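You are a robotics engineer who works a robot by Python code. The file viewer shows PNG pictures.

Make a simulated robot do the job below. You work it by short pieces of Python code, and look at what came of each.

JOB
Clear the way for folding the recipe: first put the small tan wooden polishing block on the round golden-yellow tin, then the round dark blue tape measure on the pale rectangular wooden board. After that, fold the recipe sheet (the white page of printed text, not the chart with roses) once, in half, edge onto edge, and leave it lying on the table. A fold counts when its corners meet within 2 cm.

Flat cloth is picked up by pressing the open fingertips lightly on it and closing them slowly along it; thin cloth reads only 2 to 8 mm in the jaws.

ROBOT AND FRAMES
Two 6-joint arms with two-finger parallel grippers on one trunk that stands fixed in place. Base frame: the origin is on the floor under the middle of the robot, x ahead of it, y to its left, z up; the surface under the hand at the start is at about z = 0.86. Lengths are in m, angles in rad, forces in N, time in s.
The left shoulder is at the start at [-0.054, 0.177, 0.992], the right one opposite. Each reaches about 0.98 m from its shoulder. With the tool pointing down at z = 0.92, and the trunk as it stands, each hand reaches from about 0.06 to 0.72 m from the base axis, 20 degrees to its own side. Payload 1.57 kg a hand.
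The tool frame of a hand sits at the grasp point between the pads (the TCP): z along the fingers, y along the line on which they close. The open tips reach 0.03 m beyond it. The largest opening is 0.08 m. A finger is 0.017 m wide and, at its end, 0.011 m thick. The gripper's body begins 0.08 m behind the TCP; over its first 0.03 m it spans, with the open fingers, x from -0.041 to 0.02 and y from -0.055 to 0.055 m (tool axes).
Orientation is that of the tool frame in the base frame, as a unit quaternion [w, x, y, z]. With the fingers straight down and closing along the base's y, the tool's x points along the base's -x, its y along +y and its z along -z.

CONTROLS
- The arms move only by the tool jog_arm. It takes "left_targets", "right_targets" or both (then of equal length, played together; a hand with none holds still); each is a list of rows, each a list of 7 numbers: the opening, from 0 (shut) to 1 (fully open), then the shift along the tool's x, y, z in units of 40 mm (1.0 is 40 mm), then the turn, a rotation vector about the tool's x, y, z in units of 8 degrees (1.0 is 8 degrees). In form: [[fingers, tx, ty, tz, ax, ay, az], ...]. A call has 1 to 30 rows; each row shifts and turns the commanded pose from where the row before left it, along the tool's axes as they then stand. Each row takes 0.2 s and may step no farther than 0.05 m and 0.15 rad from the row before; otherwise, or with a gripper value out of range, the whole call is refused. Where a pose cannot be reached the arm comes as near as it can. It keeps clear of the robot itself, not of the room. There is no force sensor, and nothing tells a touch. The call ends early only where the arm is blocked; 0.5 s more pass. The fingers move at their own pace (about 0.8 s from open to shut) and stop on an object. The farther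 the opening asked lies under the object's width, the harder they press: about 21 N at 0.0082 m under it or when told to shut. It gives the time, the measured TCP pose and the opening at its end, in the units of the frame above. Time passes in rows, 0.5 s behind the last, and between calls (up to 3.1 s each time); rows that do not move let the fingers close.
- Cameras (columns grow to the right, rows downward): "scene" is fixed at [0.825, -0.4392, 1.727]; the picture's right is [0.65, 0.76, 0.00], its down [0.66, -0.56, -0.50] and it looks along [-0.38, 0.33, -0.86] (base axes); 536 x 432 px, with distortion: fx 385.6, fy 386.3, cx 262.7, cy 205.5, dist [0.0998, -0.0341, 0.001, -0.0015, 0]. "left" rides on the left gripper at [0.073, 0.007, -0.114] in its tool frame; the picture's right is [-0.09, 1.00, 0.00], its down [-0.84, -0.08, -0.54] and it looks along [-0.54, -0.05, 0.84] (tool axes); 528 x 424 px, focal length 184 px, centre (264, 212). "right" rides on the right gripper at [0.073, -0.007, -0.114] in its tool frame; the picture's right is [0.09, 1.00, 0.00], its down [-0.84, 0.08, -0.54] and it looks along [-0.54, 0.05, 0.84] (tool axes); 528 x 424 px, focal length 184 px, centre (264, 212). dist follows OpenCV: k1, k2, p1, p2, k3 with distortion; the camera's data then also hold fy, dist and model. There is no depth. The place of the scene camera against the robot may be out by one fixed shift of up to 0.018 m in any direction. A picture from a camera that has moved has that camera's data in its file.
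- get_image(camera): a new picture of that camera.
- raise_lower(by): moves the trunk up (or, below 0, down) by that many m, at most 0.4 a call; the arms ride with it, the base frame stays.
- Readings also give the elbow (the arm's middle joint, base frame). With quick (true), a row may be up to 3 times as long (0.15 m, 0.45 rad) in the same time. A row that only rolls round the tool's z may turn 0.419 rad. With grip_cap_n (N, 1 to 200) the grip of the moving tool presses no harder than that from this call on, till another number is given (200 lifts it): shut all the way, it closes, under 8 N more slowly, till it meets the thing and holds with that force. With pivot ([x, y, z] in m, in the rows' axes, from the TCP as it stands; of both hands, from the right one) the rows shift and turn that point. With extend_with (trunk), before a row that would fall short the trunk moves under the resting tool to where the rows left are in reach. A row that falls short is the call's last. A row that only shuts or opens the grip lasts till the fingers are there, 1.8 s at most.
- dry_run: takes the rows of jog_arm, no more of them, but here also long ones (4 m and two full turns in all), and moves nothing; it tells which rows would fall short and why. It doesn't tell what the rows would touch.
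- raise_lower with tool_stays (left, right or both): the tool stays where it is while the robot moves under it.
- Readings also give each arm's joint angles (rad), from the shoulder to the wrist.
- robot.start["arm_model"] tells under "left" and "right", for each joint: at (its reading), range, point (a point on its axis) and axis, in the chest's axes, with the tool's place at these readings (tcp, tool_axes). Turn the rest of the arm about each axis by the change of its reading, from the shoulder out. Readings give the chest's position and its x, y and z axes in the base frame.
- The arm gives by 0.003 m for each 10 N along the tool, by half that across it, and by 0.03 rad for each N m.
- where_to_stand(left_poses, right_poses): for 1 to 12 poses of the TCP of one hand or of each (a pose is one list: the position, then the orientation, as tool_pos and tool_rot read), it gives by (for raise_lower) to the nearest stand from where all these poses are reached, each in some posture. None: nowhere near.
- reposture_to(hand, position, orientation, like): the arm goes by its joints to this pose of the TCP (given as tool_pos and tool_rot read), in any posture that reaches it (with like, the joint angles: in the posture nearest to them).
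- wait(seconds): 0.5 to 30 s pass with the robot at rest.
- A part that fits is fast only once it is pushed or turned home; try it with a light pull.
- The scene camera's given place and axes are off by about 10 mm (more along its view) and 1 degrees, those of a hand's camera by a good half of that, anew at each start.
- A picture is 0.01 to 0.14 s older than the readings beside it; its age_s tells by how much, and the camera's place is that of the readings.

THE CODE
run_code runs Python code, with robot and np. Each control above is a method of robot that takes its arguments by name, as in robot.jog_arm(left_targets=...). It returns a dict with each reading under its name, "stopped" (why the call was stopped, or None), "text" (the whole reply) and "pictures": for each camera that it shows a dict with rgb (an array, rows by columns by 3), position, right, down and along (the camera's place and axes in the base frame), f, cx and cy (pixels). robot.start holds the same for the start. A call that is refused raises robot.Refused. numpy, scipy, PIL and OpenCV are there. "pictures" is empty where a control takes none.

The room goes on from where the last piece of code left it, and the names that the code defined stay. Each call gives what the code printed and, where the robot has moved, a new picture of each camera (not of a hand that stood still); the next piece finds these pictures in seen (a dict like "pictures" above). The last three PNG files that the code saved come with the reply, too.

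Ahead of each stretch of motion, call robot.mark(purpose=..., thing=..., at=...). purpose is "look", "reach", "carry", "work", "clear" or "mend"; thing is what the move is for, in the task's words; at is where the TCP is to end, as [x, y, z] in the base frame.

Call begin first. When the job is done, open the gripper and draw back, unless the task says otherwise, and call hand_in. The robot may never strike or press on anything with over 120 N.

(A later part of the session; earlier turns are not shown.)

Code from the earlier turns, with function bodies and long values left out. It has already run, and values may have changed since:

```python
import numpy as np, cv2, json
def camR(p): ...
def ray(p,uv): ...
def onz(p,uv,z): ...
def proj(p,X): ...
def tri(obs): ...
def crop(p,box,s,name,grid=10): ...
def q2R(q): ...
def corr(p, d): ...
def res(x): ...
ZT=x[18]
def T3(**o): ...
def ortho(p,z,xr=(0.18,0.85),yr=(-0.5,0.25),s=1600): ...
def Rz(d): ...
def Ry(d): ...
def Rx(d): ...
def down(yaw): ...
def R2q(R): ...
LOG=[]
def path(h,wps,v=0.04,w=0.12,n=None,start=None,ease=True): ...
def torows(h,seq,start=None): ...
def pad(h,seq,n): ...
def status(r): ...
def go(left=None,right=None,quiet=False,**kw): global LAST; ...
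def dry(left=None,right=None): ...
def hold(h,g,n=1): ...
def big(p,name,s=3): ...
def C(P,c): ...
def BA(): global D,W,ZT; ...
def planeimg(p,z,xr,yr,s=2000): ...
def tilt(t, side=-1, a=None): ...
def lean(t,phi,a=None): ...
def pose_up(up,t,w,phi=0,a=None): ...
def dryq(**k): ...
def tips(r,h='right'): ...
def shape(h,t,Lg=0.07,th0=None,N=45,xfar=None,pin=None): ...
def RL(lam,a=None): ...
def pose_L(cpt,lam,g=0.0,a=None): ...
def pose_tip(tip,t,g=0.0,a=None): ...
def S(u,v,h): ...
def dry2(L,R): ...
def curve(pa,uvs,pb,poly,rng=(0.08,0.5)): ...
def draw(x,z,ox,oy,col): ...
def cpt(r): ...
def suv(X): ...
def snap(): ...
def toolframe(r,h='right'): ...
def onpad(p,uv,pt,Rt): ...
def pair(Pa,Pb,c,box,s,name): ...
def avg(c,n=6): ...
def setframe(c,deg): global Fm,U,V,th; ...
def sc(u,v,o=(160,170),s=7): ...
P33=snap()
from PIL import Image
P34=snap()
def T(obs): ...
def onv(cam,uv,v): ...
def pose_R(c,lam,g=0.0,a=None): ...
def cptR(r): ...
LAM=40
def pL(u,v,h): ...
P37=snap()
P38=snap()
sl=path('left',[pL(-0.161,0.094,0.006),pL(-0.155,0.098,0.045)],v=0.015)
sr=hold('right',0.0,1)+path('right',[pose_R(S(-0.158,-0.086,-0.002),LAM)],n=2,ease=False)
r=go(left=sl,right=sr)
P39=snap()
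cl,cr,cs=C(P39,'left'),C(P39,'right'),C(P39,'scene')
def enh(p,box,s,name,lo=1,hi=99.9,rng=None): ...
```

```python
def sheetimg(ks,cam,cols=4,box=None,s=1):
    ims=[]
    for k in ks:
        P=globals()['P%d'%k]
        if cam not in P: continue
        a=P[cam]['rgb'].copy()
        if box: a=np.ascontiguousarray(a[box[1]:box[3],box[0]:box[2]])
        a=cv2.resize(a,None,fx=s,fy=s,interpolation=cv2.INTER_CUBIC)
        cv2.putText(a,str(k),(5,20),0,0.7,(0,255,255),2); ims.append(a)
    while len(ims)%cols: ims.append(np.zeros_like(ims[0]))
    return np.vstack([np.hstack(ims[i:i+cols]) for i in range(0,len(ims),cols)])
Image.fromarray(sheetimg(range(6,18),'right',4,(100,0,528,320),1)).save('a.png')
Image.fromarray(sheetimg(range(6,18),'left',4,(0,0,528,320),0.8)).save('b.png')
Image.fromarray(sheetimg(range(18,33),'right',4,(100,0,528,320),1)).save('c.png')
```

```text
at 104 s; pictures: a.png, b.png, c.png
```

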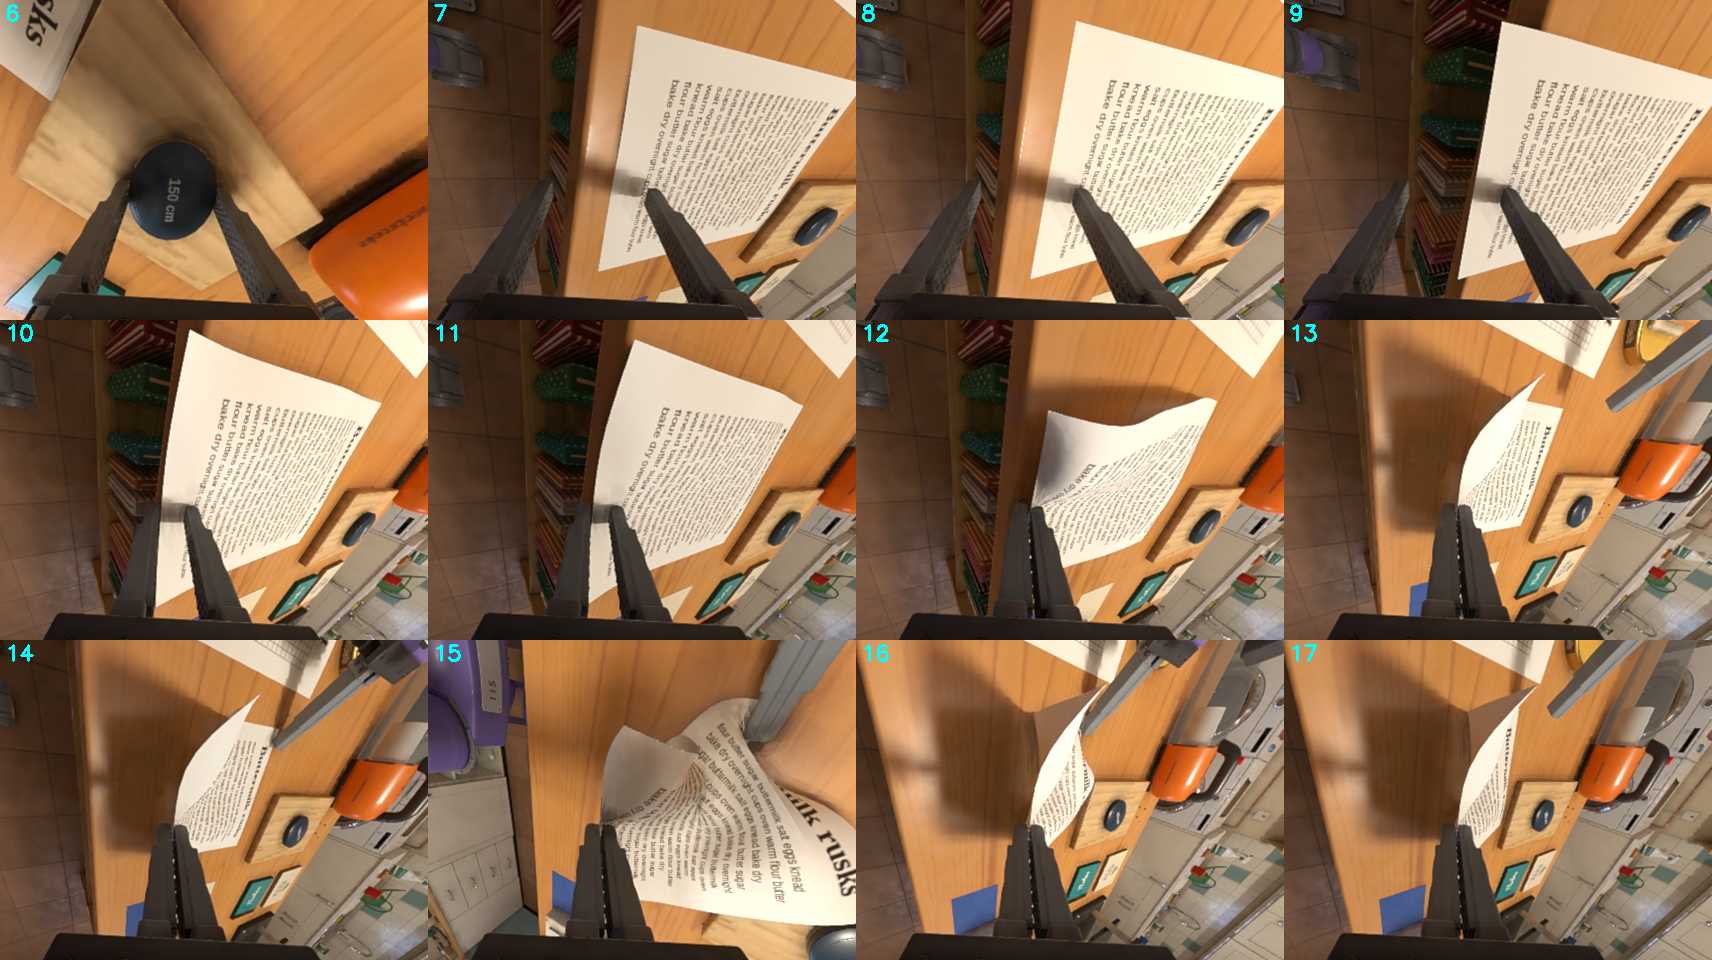

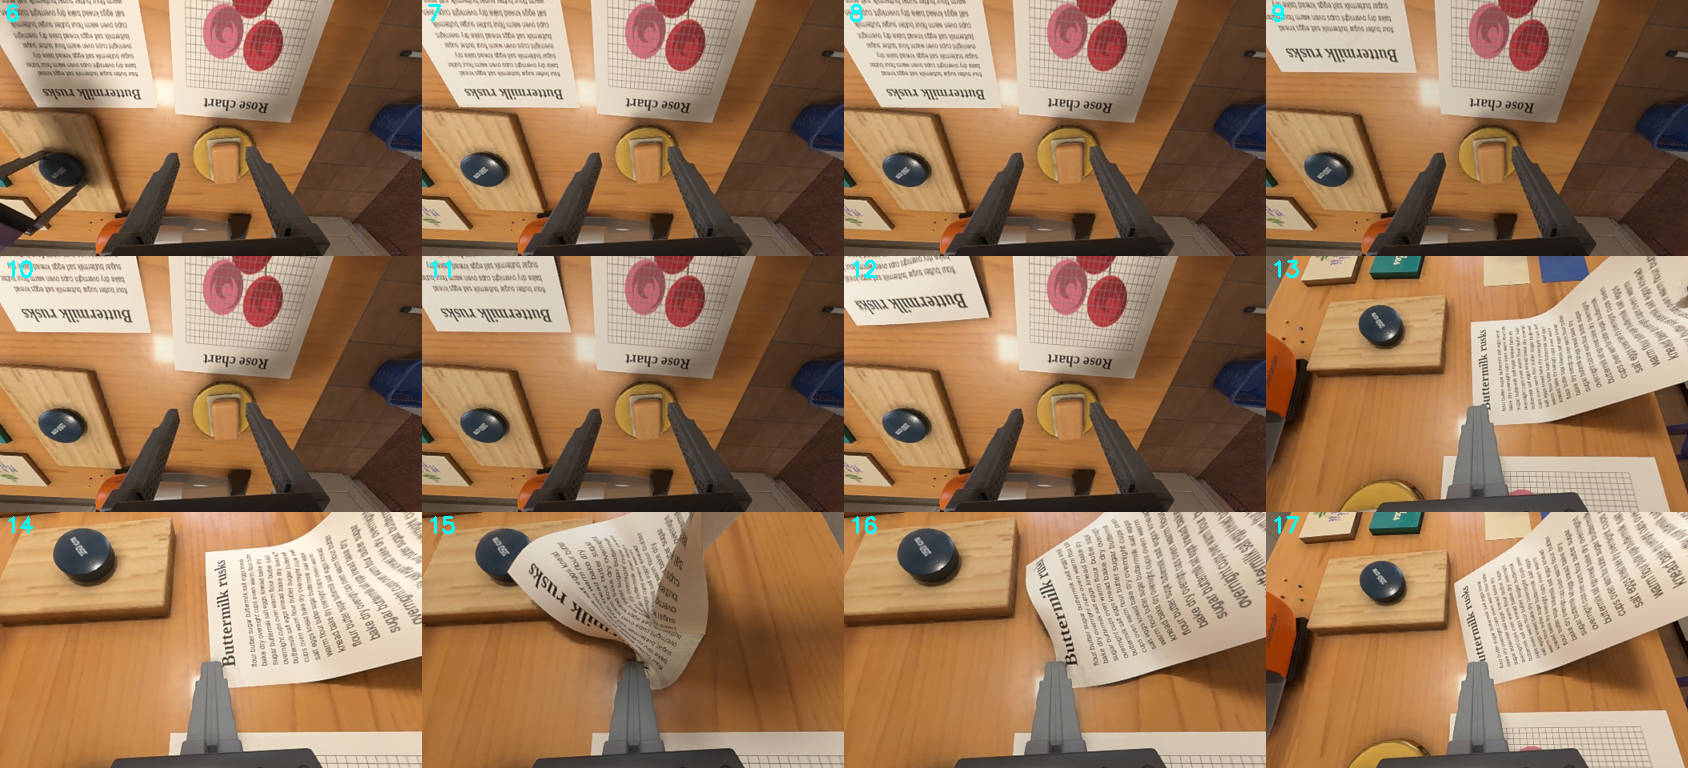

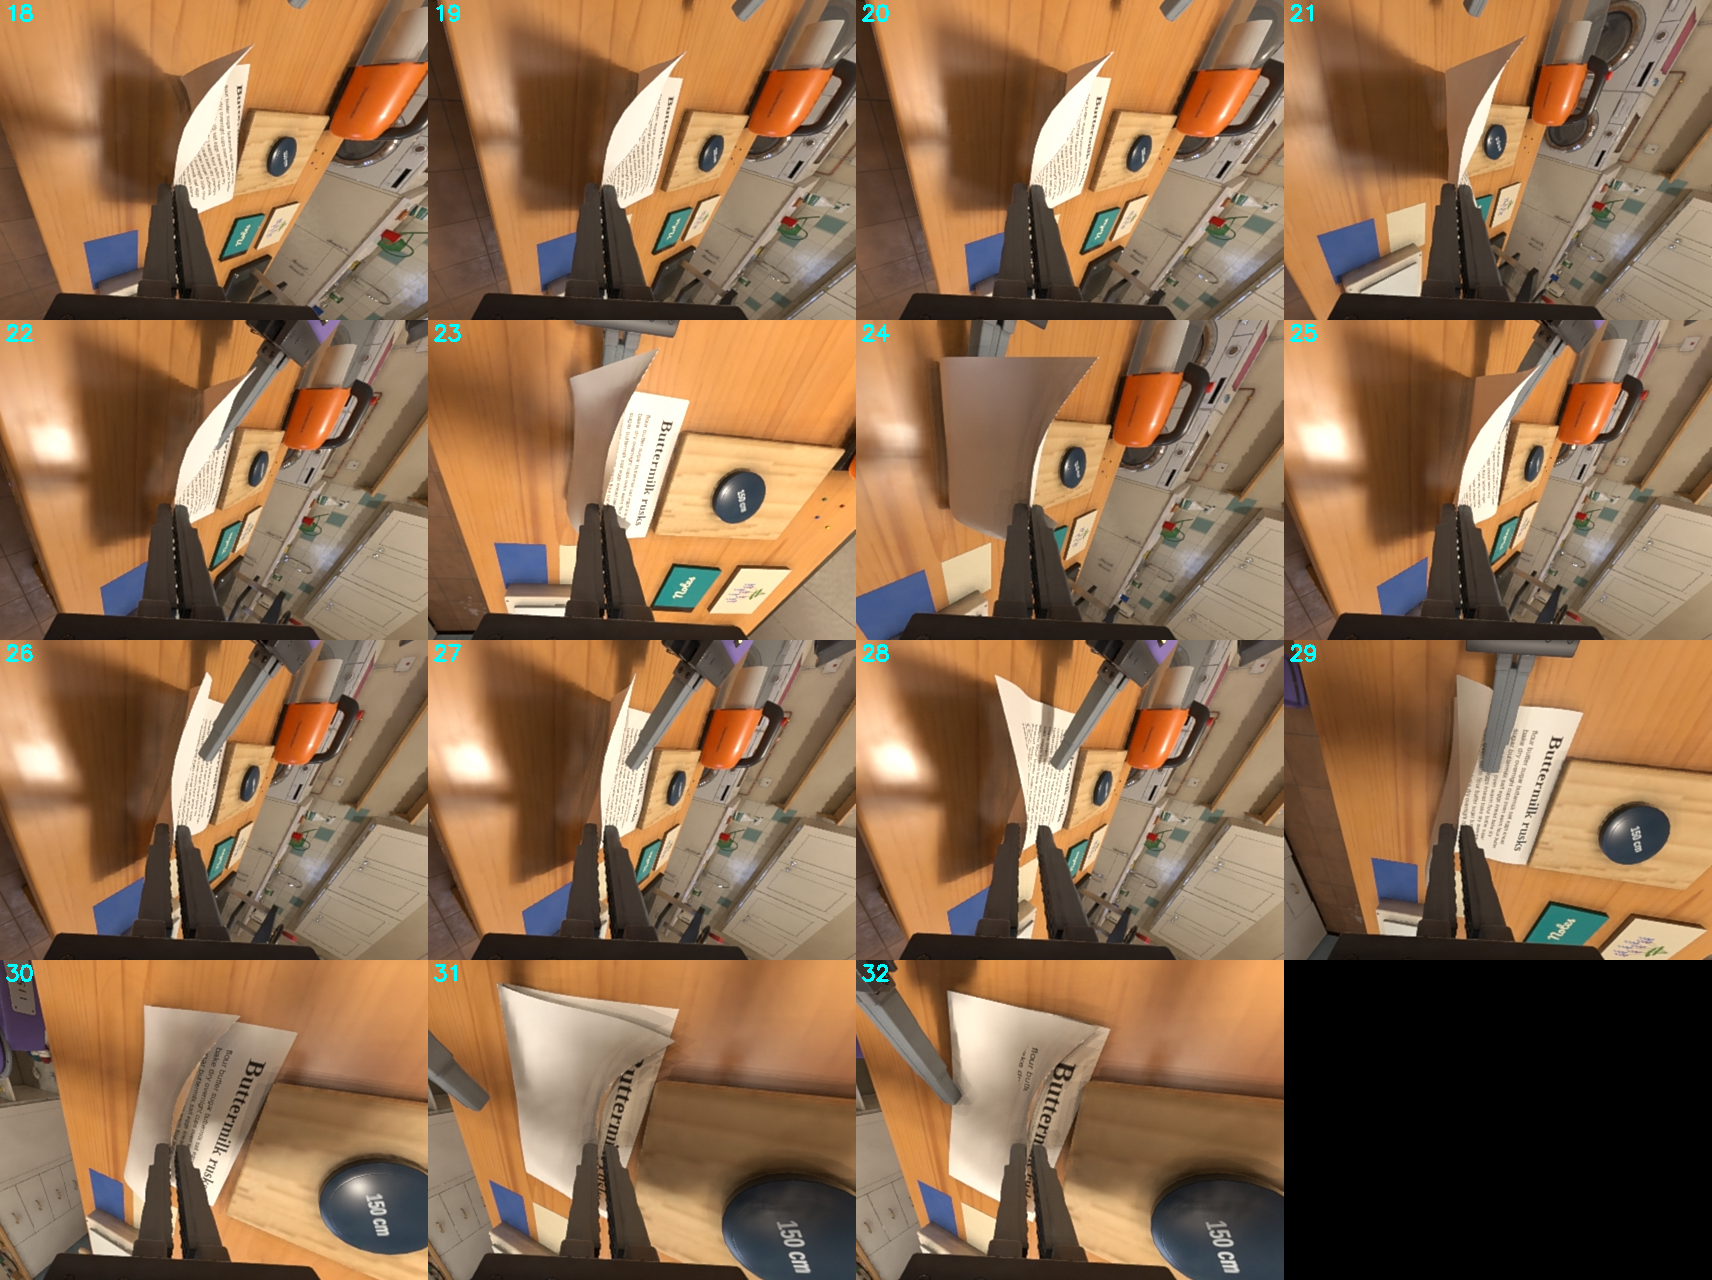

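```python
crop(P39['left'],(115,120,285,235),6,'a.png')
crop(P39['scene'],(200,190,290,290),10,'b.png')
crop(P39['right'],(370,0,470,240),5,'c.png')
```

```text
at 104 s; pictures: a.png, b.png, c.png
```

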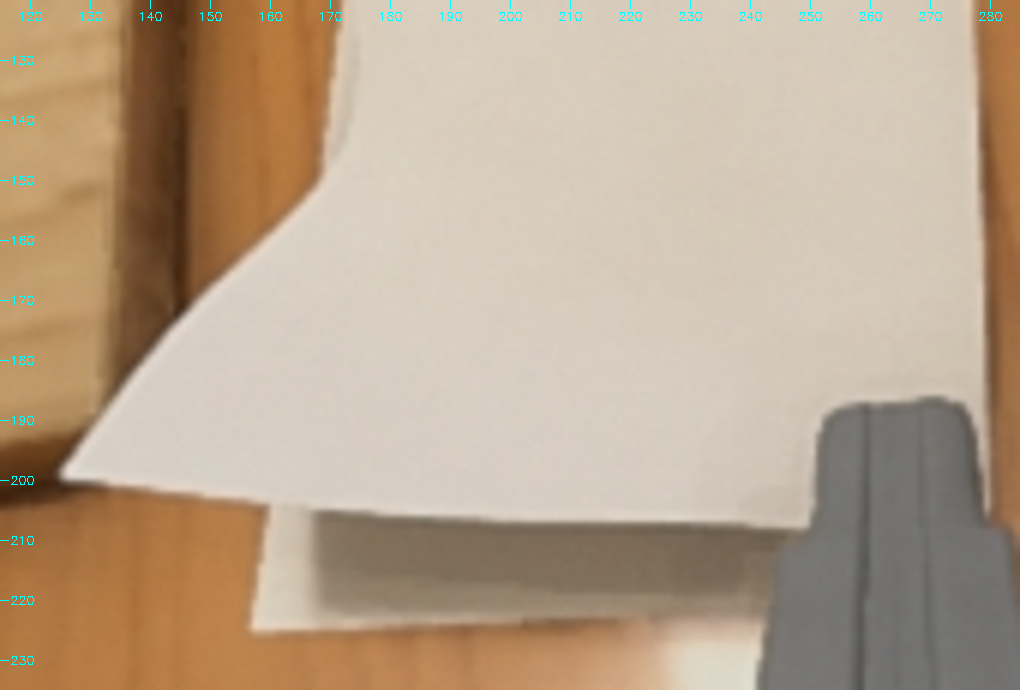

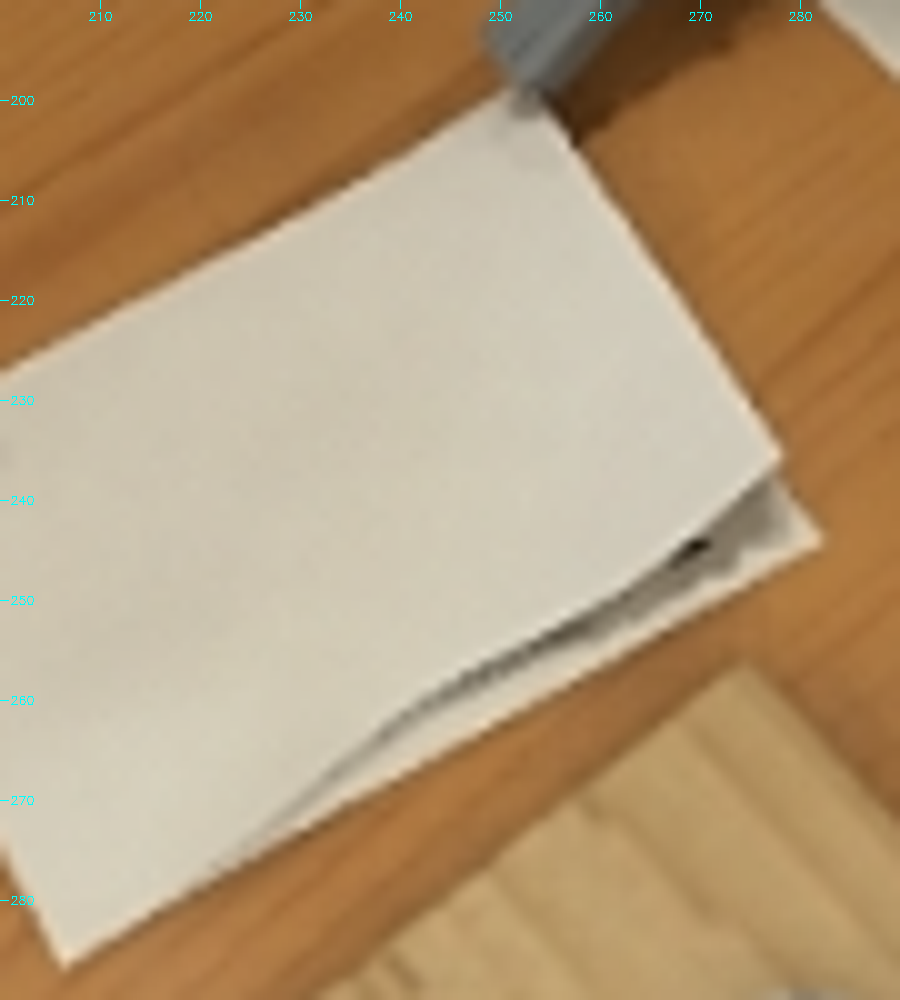

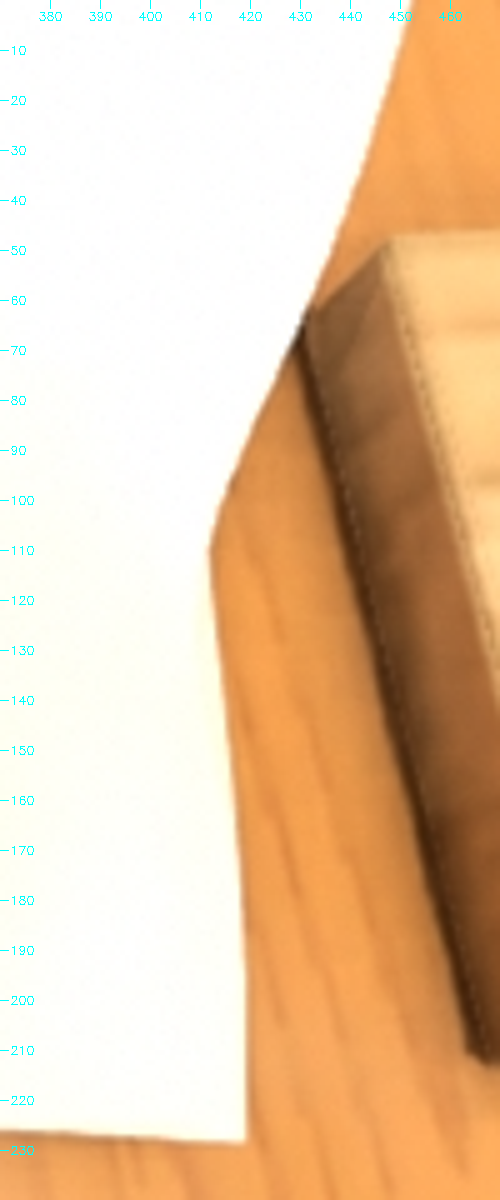

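```python
def curve3d(camA,ptsA,camB,polyB,hs=np.arange(-0.005,0.09,0.0003)):
    polyB=np.array(polyB,float); t=np.linspace(0,len(polyB)-1,400)
    d=np.stack([np.interp(t,np.arange(len(polyB)),polyB[:,k]) for k in (0,1)],1)
    out=[]
    for uv in ptsA:
        X=np.array([onz(camA,uv,ZT+h) for h in hs]); q=proj(camB,X)
        e=np.linalg.norm(q[:,None]-d[None],axis=-1).min(1); i=e.argmin(); out.append(np.r_[suv(X[i]),e[i]])
    return np.array(out)
farS=[(278,235.5),(270,242),(262,248.5),(255,252.5),(247,257),(240,261),(232,267.5),(222,276),(206.5,286.7)]
print(curve3d(cl,[(125.3,199.3),(135,185),(143,175),(150,168),(160,159.5),(168,150.5),(172,142),(173.5,130),(174,120),(175.5,105),(178,90.5)],cs,farS))
sideS=[(278,235.5),(272,226.5),(265,215.5),(258,205.5),(253.5,199)]
print(curve3d(cl,[(125.3,199.3),(145,202),(160,203.8),(180,205.5),(200,206.7),(225,207),(248,208)],cs,sideS))
foldS=[(251,198.8),(240,205.8),(225,213.8),(200,227),(192,231)]
print(curve3d(cl,[(280,200),(279.3,175),(278.3,150),(277.3,125)],cs,foldS))
```

```text
[[-0.0255  0.0971  0.0538  0.5373]
 [-0.025   0.0792  0.0463  0.0577]
 [-0.0247  0.0642  0.0388  0.0382]
 [-0.0247  0.0514  0.0313  0.022 ]
 [-0.0276  0.0349  0.0223  0.0177]
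 [-0.0301  0.0173  0.0148  0.0144]
 [-0.031   0.0023  0.0115  0.0585]
 [-0.0287 -0.0184  0.0094  0.0582]
 [-0.0253 -0.0371  0.0073  0.0742]
 [-0.0205 -0.0683  0.0031  0.0468]
 [-0.0176 -0.1004 -0.0005  0.1209]]
[[-0.0255  0.0971  0.0538  0.5373]
 [-0.0397  0.0977  0.0472  0.0116]
 [-0.0525  0.0986  0.0439  0.0288]
 [-0.0706  0.0995  0.0406  0.0518]
 [-0.0895  0.1003  0.0382  0.0631]
 [-0.1136  0.1006  0.0364  0.0385]
 [-0.1355  0.1009  0.0331  0.0429]]
[[-0.1672  0.0866  0.0154  0.0333]
 [-0.1672  0.0533  0.0094  0.0145]
 [-0.1668  0.0175  0.007   0.0526]
 [-0.1663 -0.0222  0.0049  0.0643]]
at 104 s; pictures: none, as the robot has not moved
```

```python
crop(P38['left'],(85,40,285,235),5,'a.png')
crop(P38['scene'],(170,190,290,290),9,'b.png')
crop(P38['right'],(255,0,455,240),5,'c.png')
cl8,cr8,cs8=C(P38,'left'),C(P38,'right'),C(P38,'scene')
print('topL38',T([(cl8,(94,207)),(cs8,(280.5,236.7))]))
cl7,cr7,cs7=C(P37,'left'),C(P37,'right'),C(P37,'scene')
print('topL37',T([(cl7,(51.5,304)),(cs7,(279,239.5))]))
print('side37',curve3d(cr7,[(408,1),(380,3.5),(350,7),(325,10),(301,10.5)],cs7,[(279,239.5),(270,226),(260,211.5),(252.7,200.7)]))
print('side38',curve3d(cr8,[(420,1),(400,9),(375,17),(350,20.5),(320,21.5),(295,21)],cl8,[(94,207),(120,212),(150,216),(200,218),(245,218.5)]))
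cl3,cr3,cs3=C(P33,'left'),C(P33,'right'),C(P33,'scene')
print('topL33',T([(cl3,(63,305.5)),(cr3,(342,66))]))
```

```text
topL38 (array([-0.0293,  0.1053,  0.032 ]), ([array([-0.3,  0.3]), array([-0.1,  0. ])],))
topL37 (array([-0.0234,  0.0977,  0.0349]), ([array([-0.1,  0.1]), array([-0.,  0.])],))
side37 [[-0.0434  0.0991  0.0289  0.0845]
 [-0.0663  0.1004  0.0241  0.0563]
 [-0.0917  0.1017  0.0181  0.05  ]
 [-0.1141  0.1026  0.013   0.0074]
 [-0.1371  0.1031  0.01    0.0515]]
side38 [[-0.032   0.1053  0.0283  0.3626]
 [-0.0447  0.1061  0.0205  0.063 ]
 [-0.0636  0.1067  0.0118  0.2503]
 [-0.0866  0.1065  0.0067  0.2521]
 [-0.1163  0.107   0.0025  0.2795]
 [-0.1421  0.1071  0.0004  0.8787]]
topL33 (array([-0.0017,  0.101 ,  0.0269]), ([array([-0.5,  1.4]), array([-0.6,  1.9])],))
at 104 s; pictures: a.png, b.png, c.png
```

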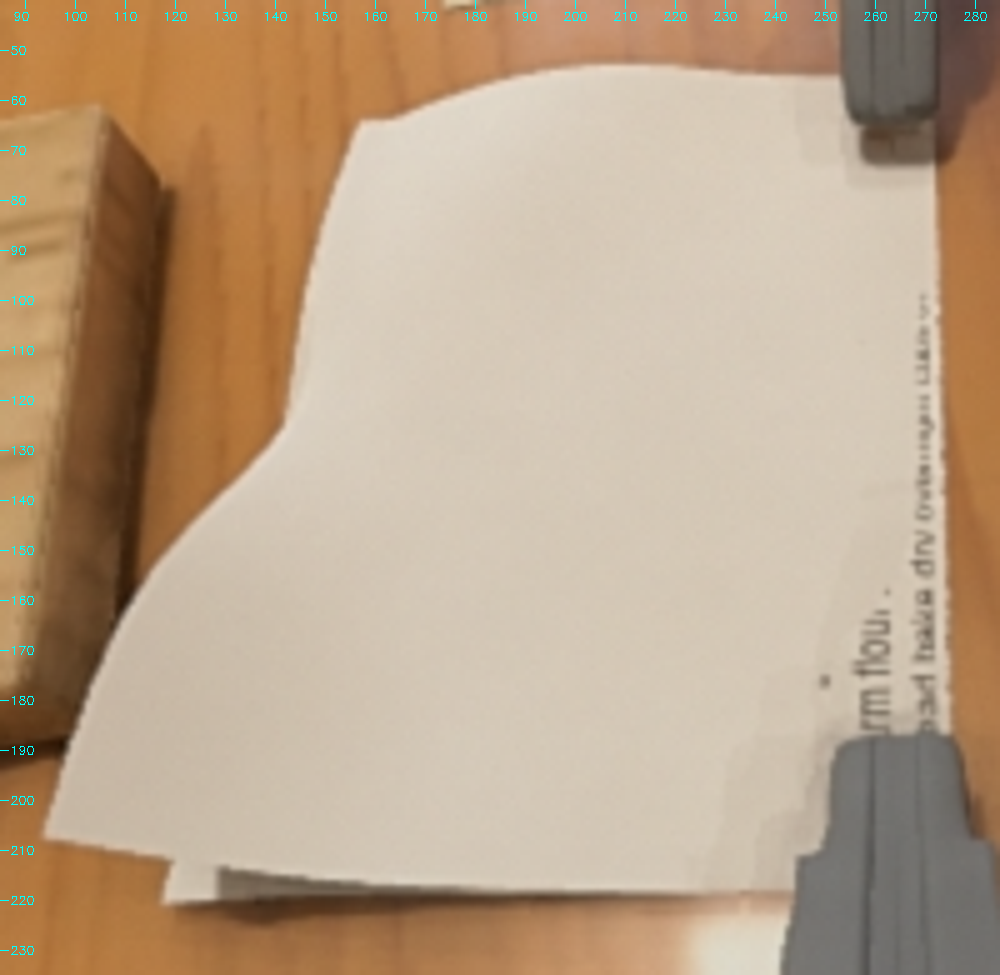

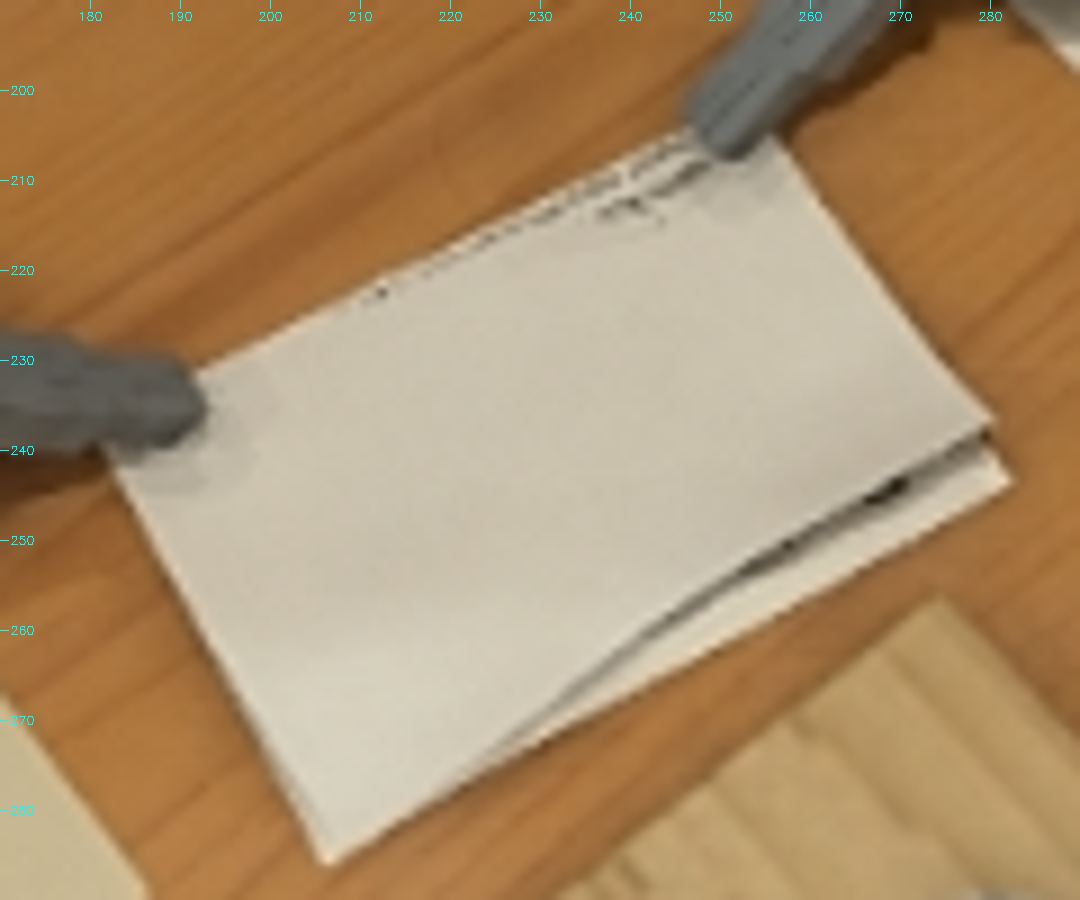

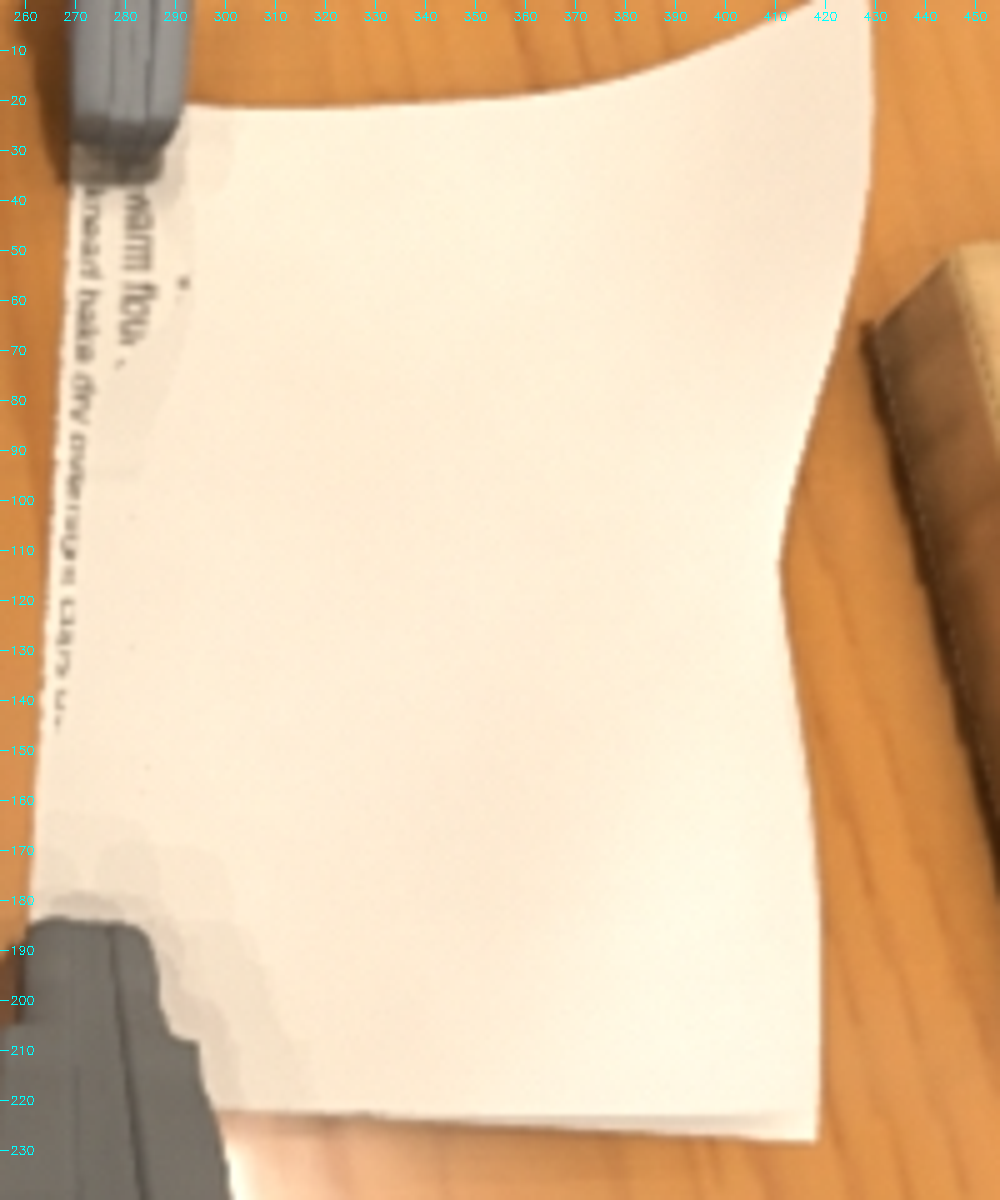

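```python
Image.fromarray(sheetimg([10,11,12,15,26,28],'right',3,(200,90,360,250),4)).save('a.png')
Image.fromarray(sheetimg([22,25,26,27,28,29,30,31,32],'left',3,None,1.1)).save('b.png')
Image.fromarray(sheetimg([12,23,26,28,29,30,31,32],'scene',4,(130,130,300,310),2.6)).save('c.png')
```

```text
at 104 s; pictures: a.png, b.png, c.png
```

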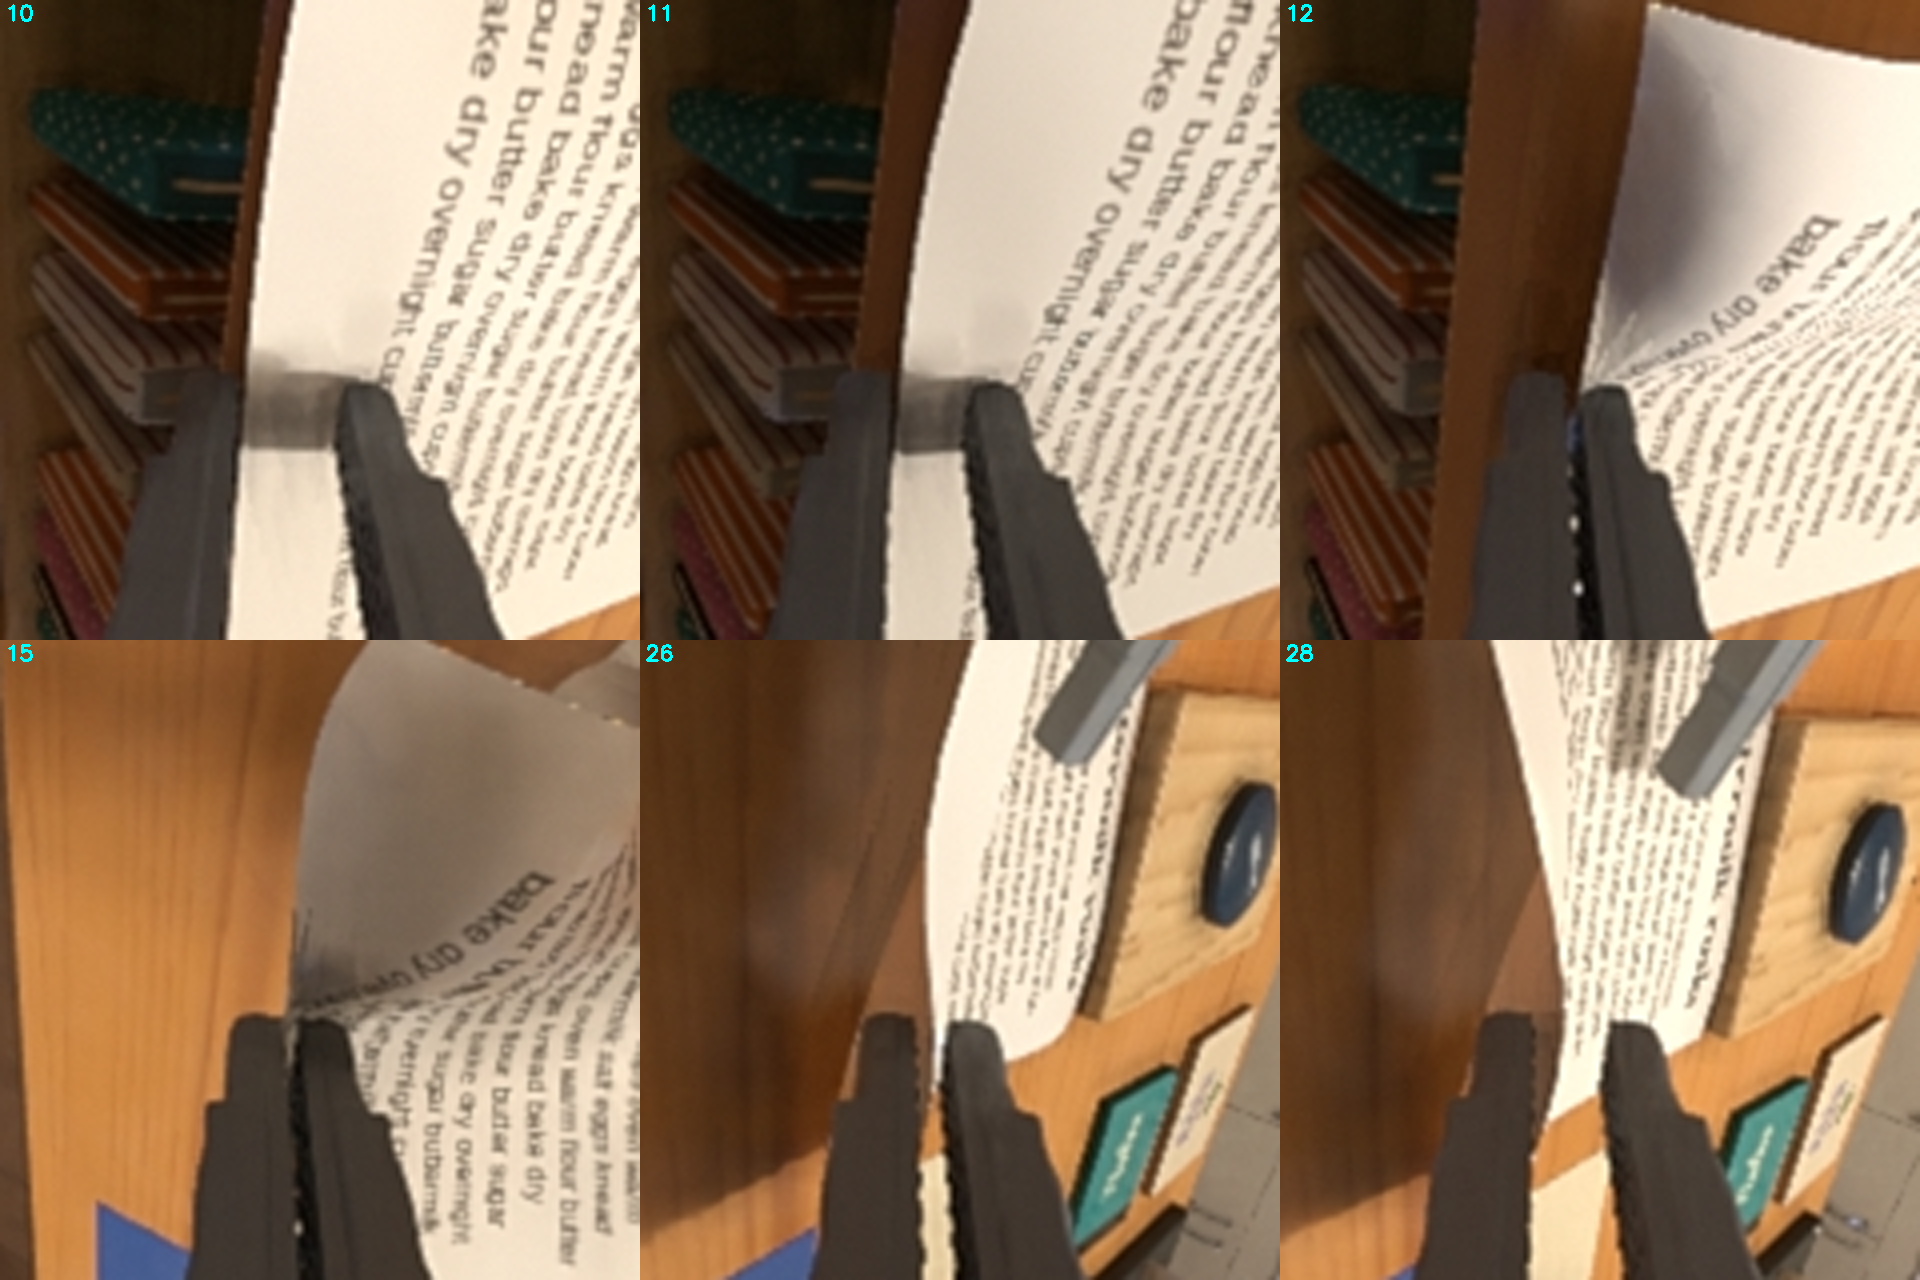

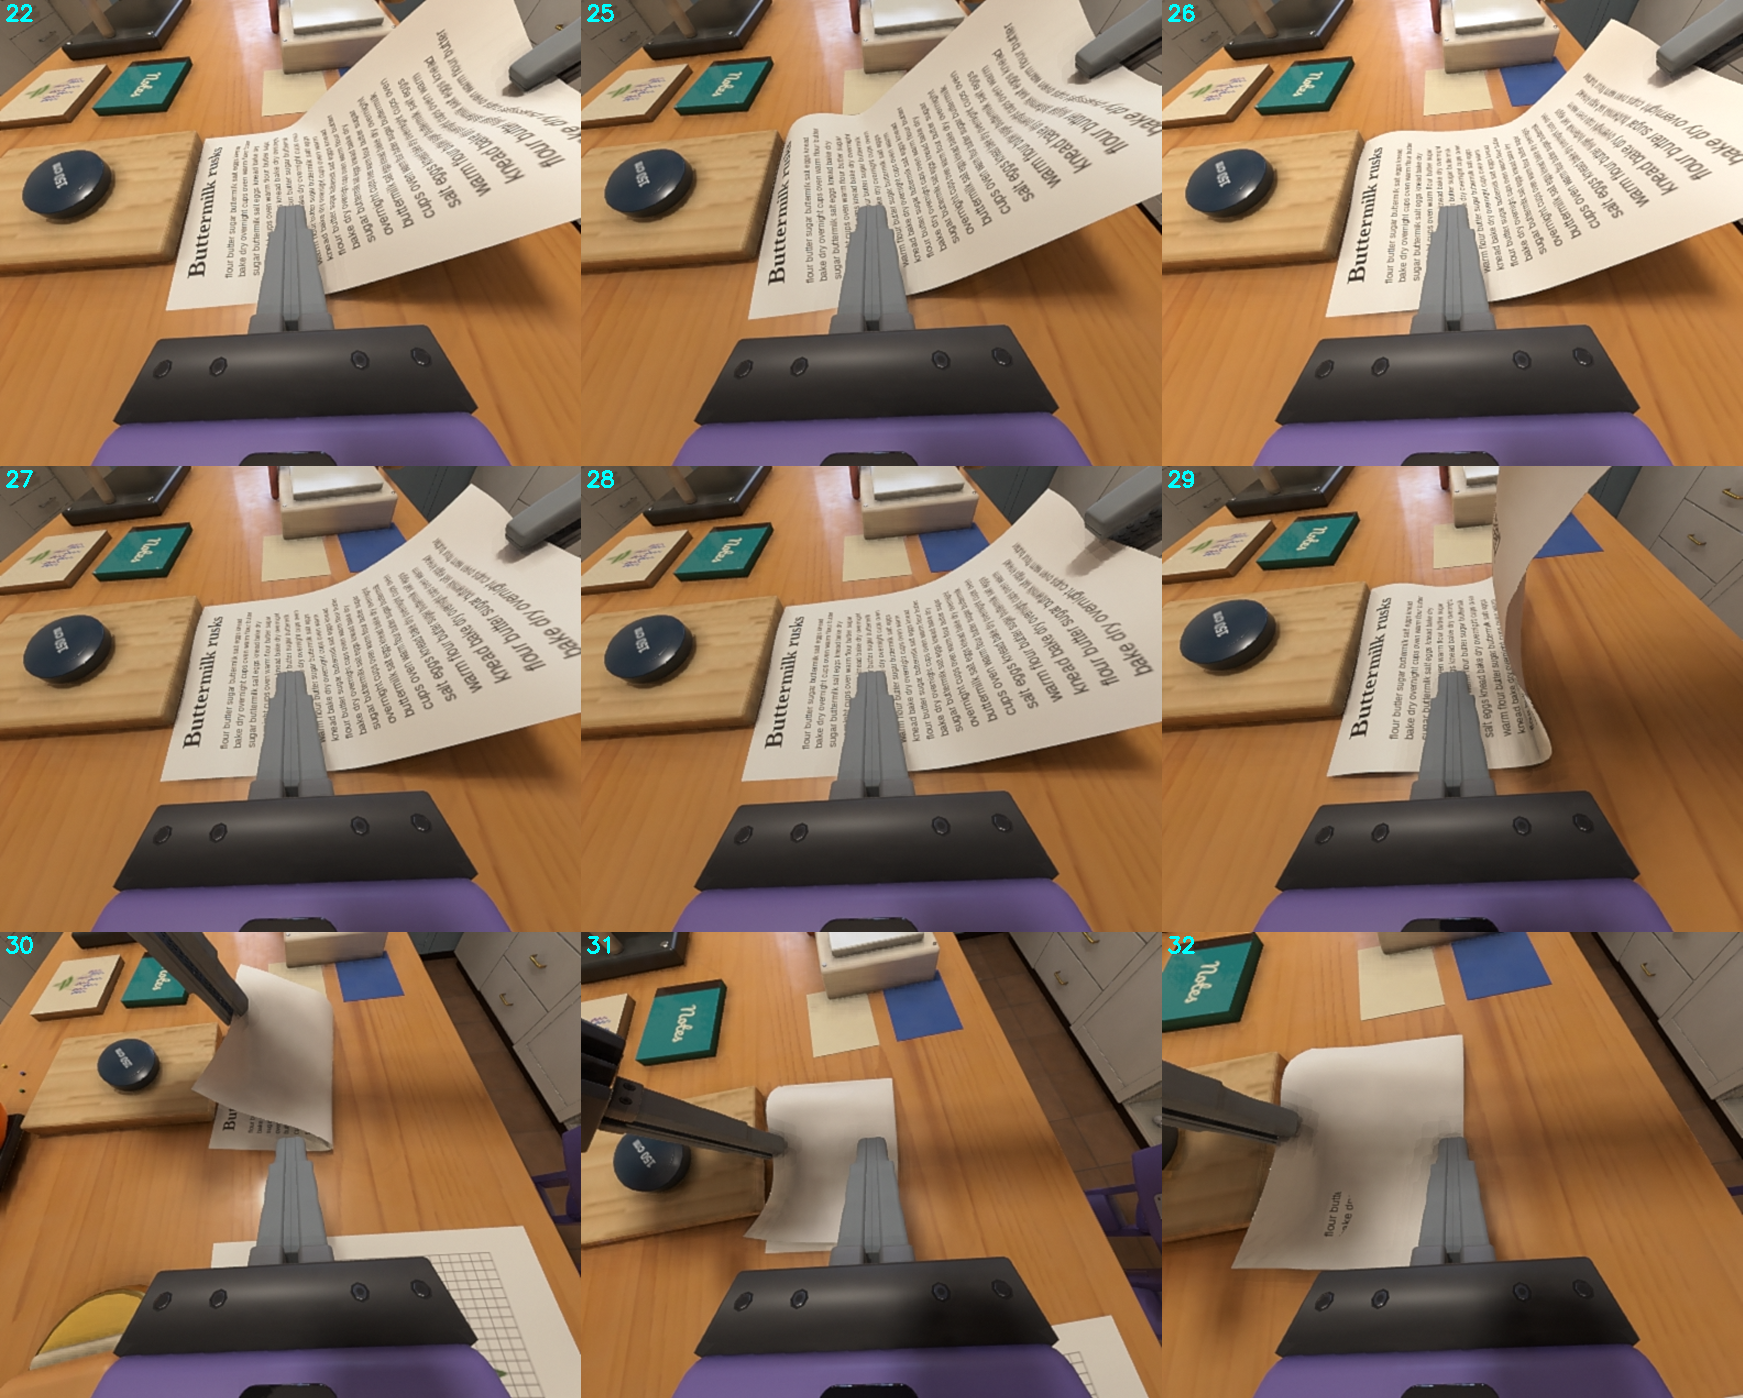

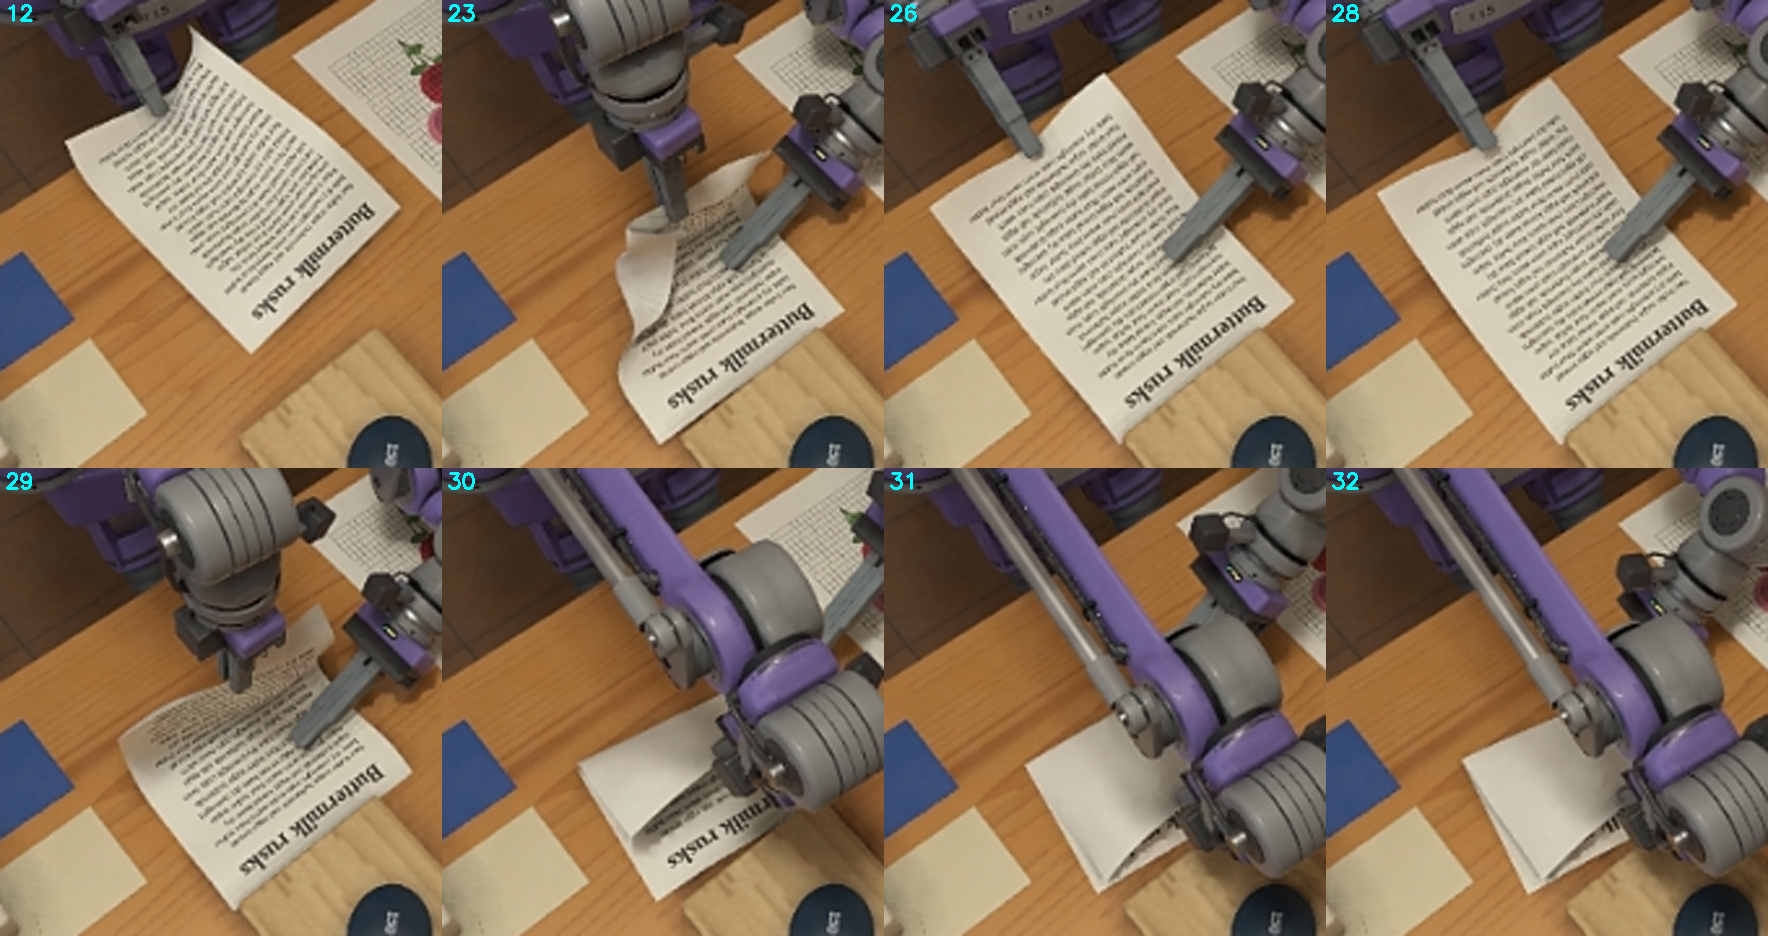

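```python
sr=path('right',[pose_R(S(-0.157,-0.087,0.008),LAM),pose_R(S(-0.15,-0.095,0.05),LAM)],v=0.015)
robot.mark(purpose='clear',thing='recipe sheet',at=[float(x) for x in sr[-1][0]])
r=go(right=sr)
P40=snap()
big(P40['right'],'a.png',2); crop(P40['left'],(115,60,295,240),6,'b.png'); crop(P40['scene'],(170,180,300,300),7,'c.png')
```

```text
left pos [ 0.4151 -0.108   0.9312] err [0.2 1.  0.4] rot err [-0.04  0.   -0.01] w 0.0001 q [-0.243, 0.365, 0.0, 2.149, 0.85, 1.382, 1.546]
right pos [ 0.3816 -0.3313  0.9377] err [ 0.6 -1.5 -0.7] rot err [-0.14  0.04 -0.22] w 0.0 q [0.644, 0.33, 0.0, 2.075, 0.712, 1.773, 1.133]
t 105.9 stopped None chest [-0.0834, -0.0007, 0.9979]
at 106 s; pictures: scene, right, a.png, b.png, c.png
```

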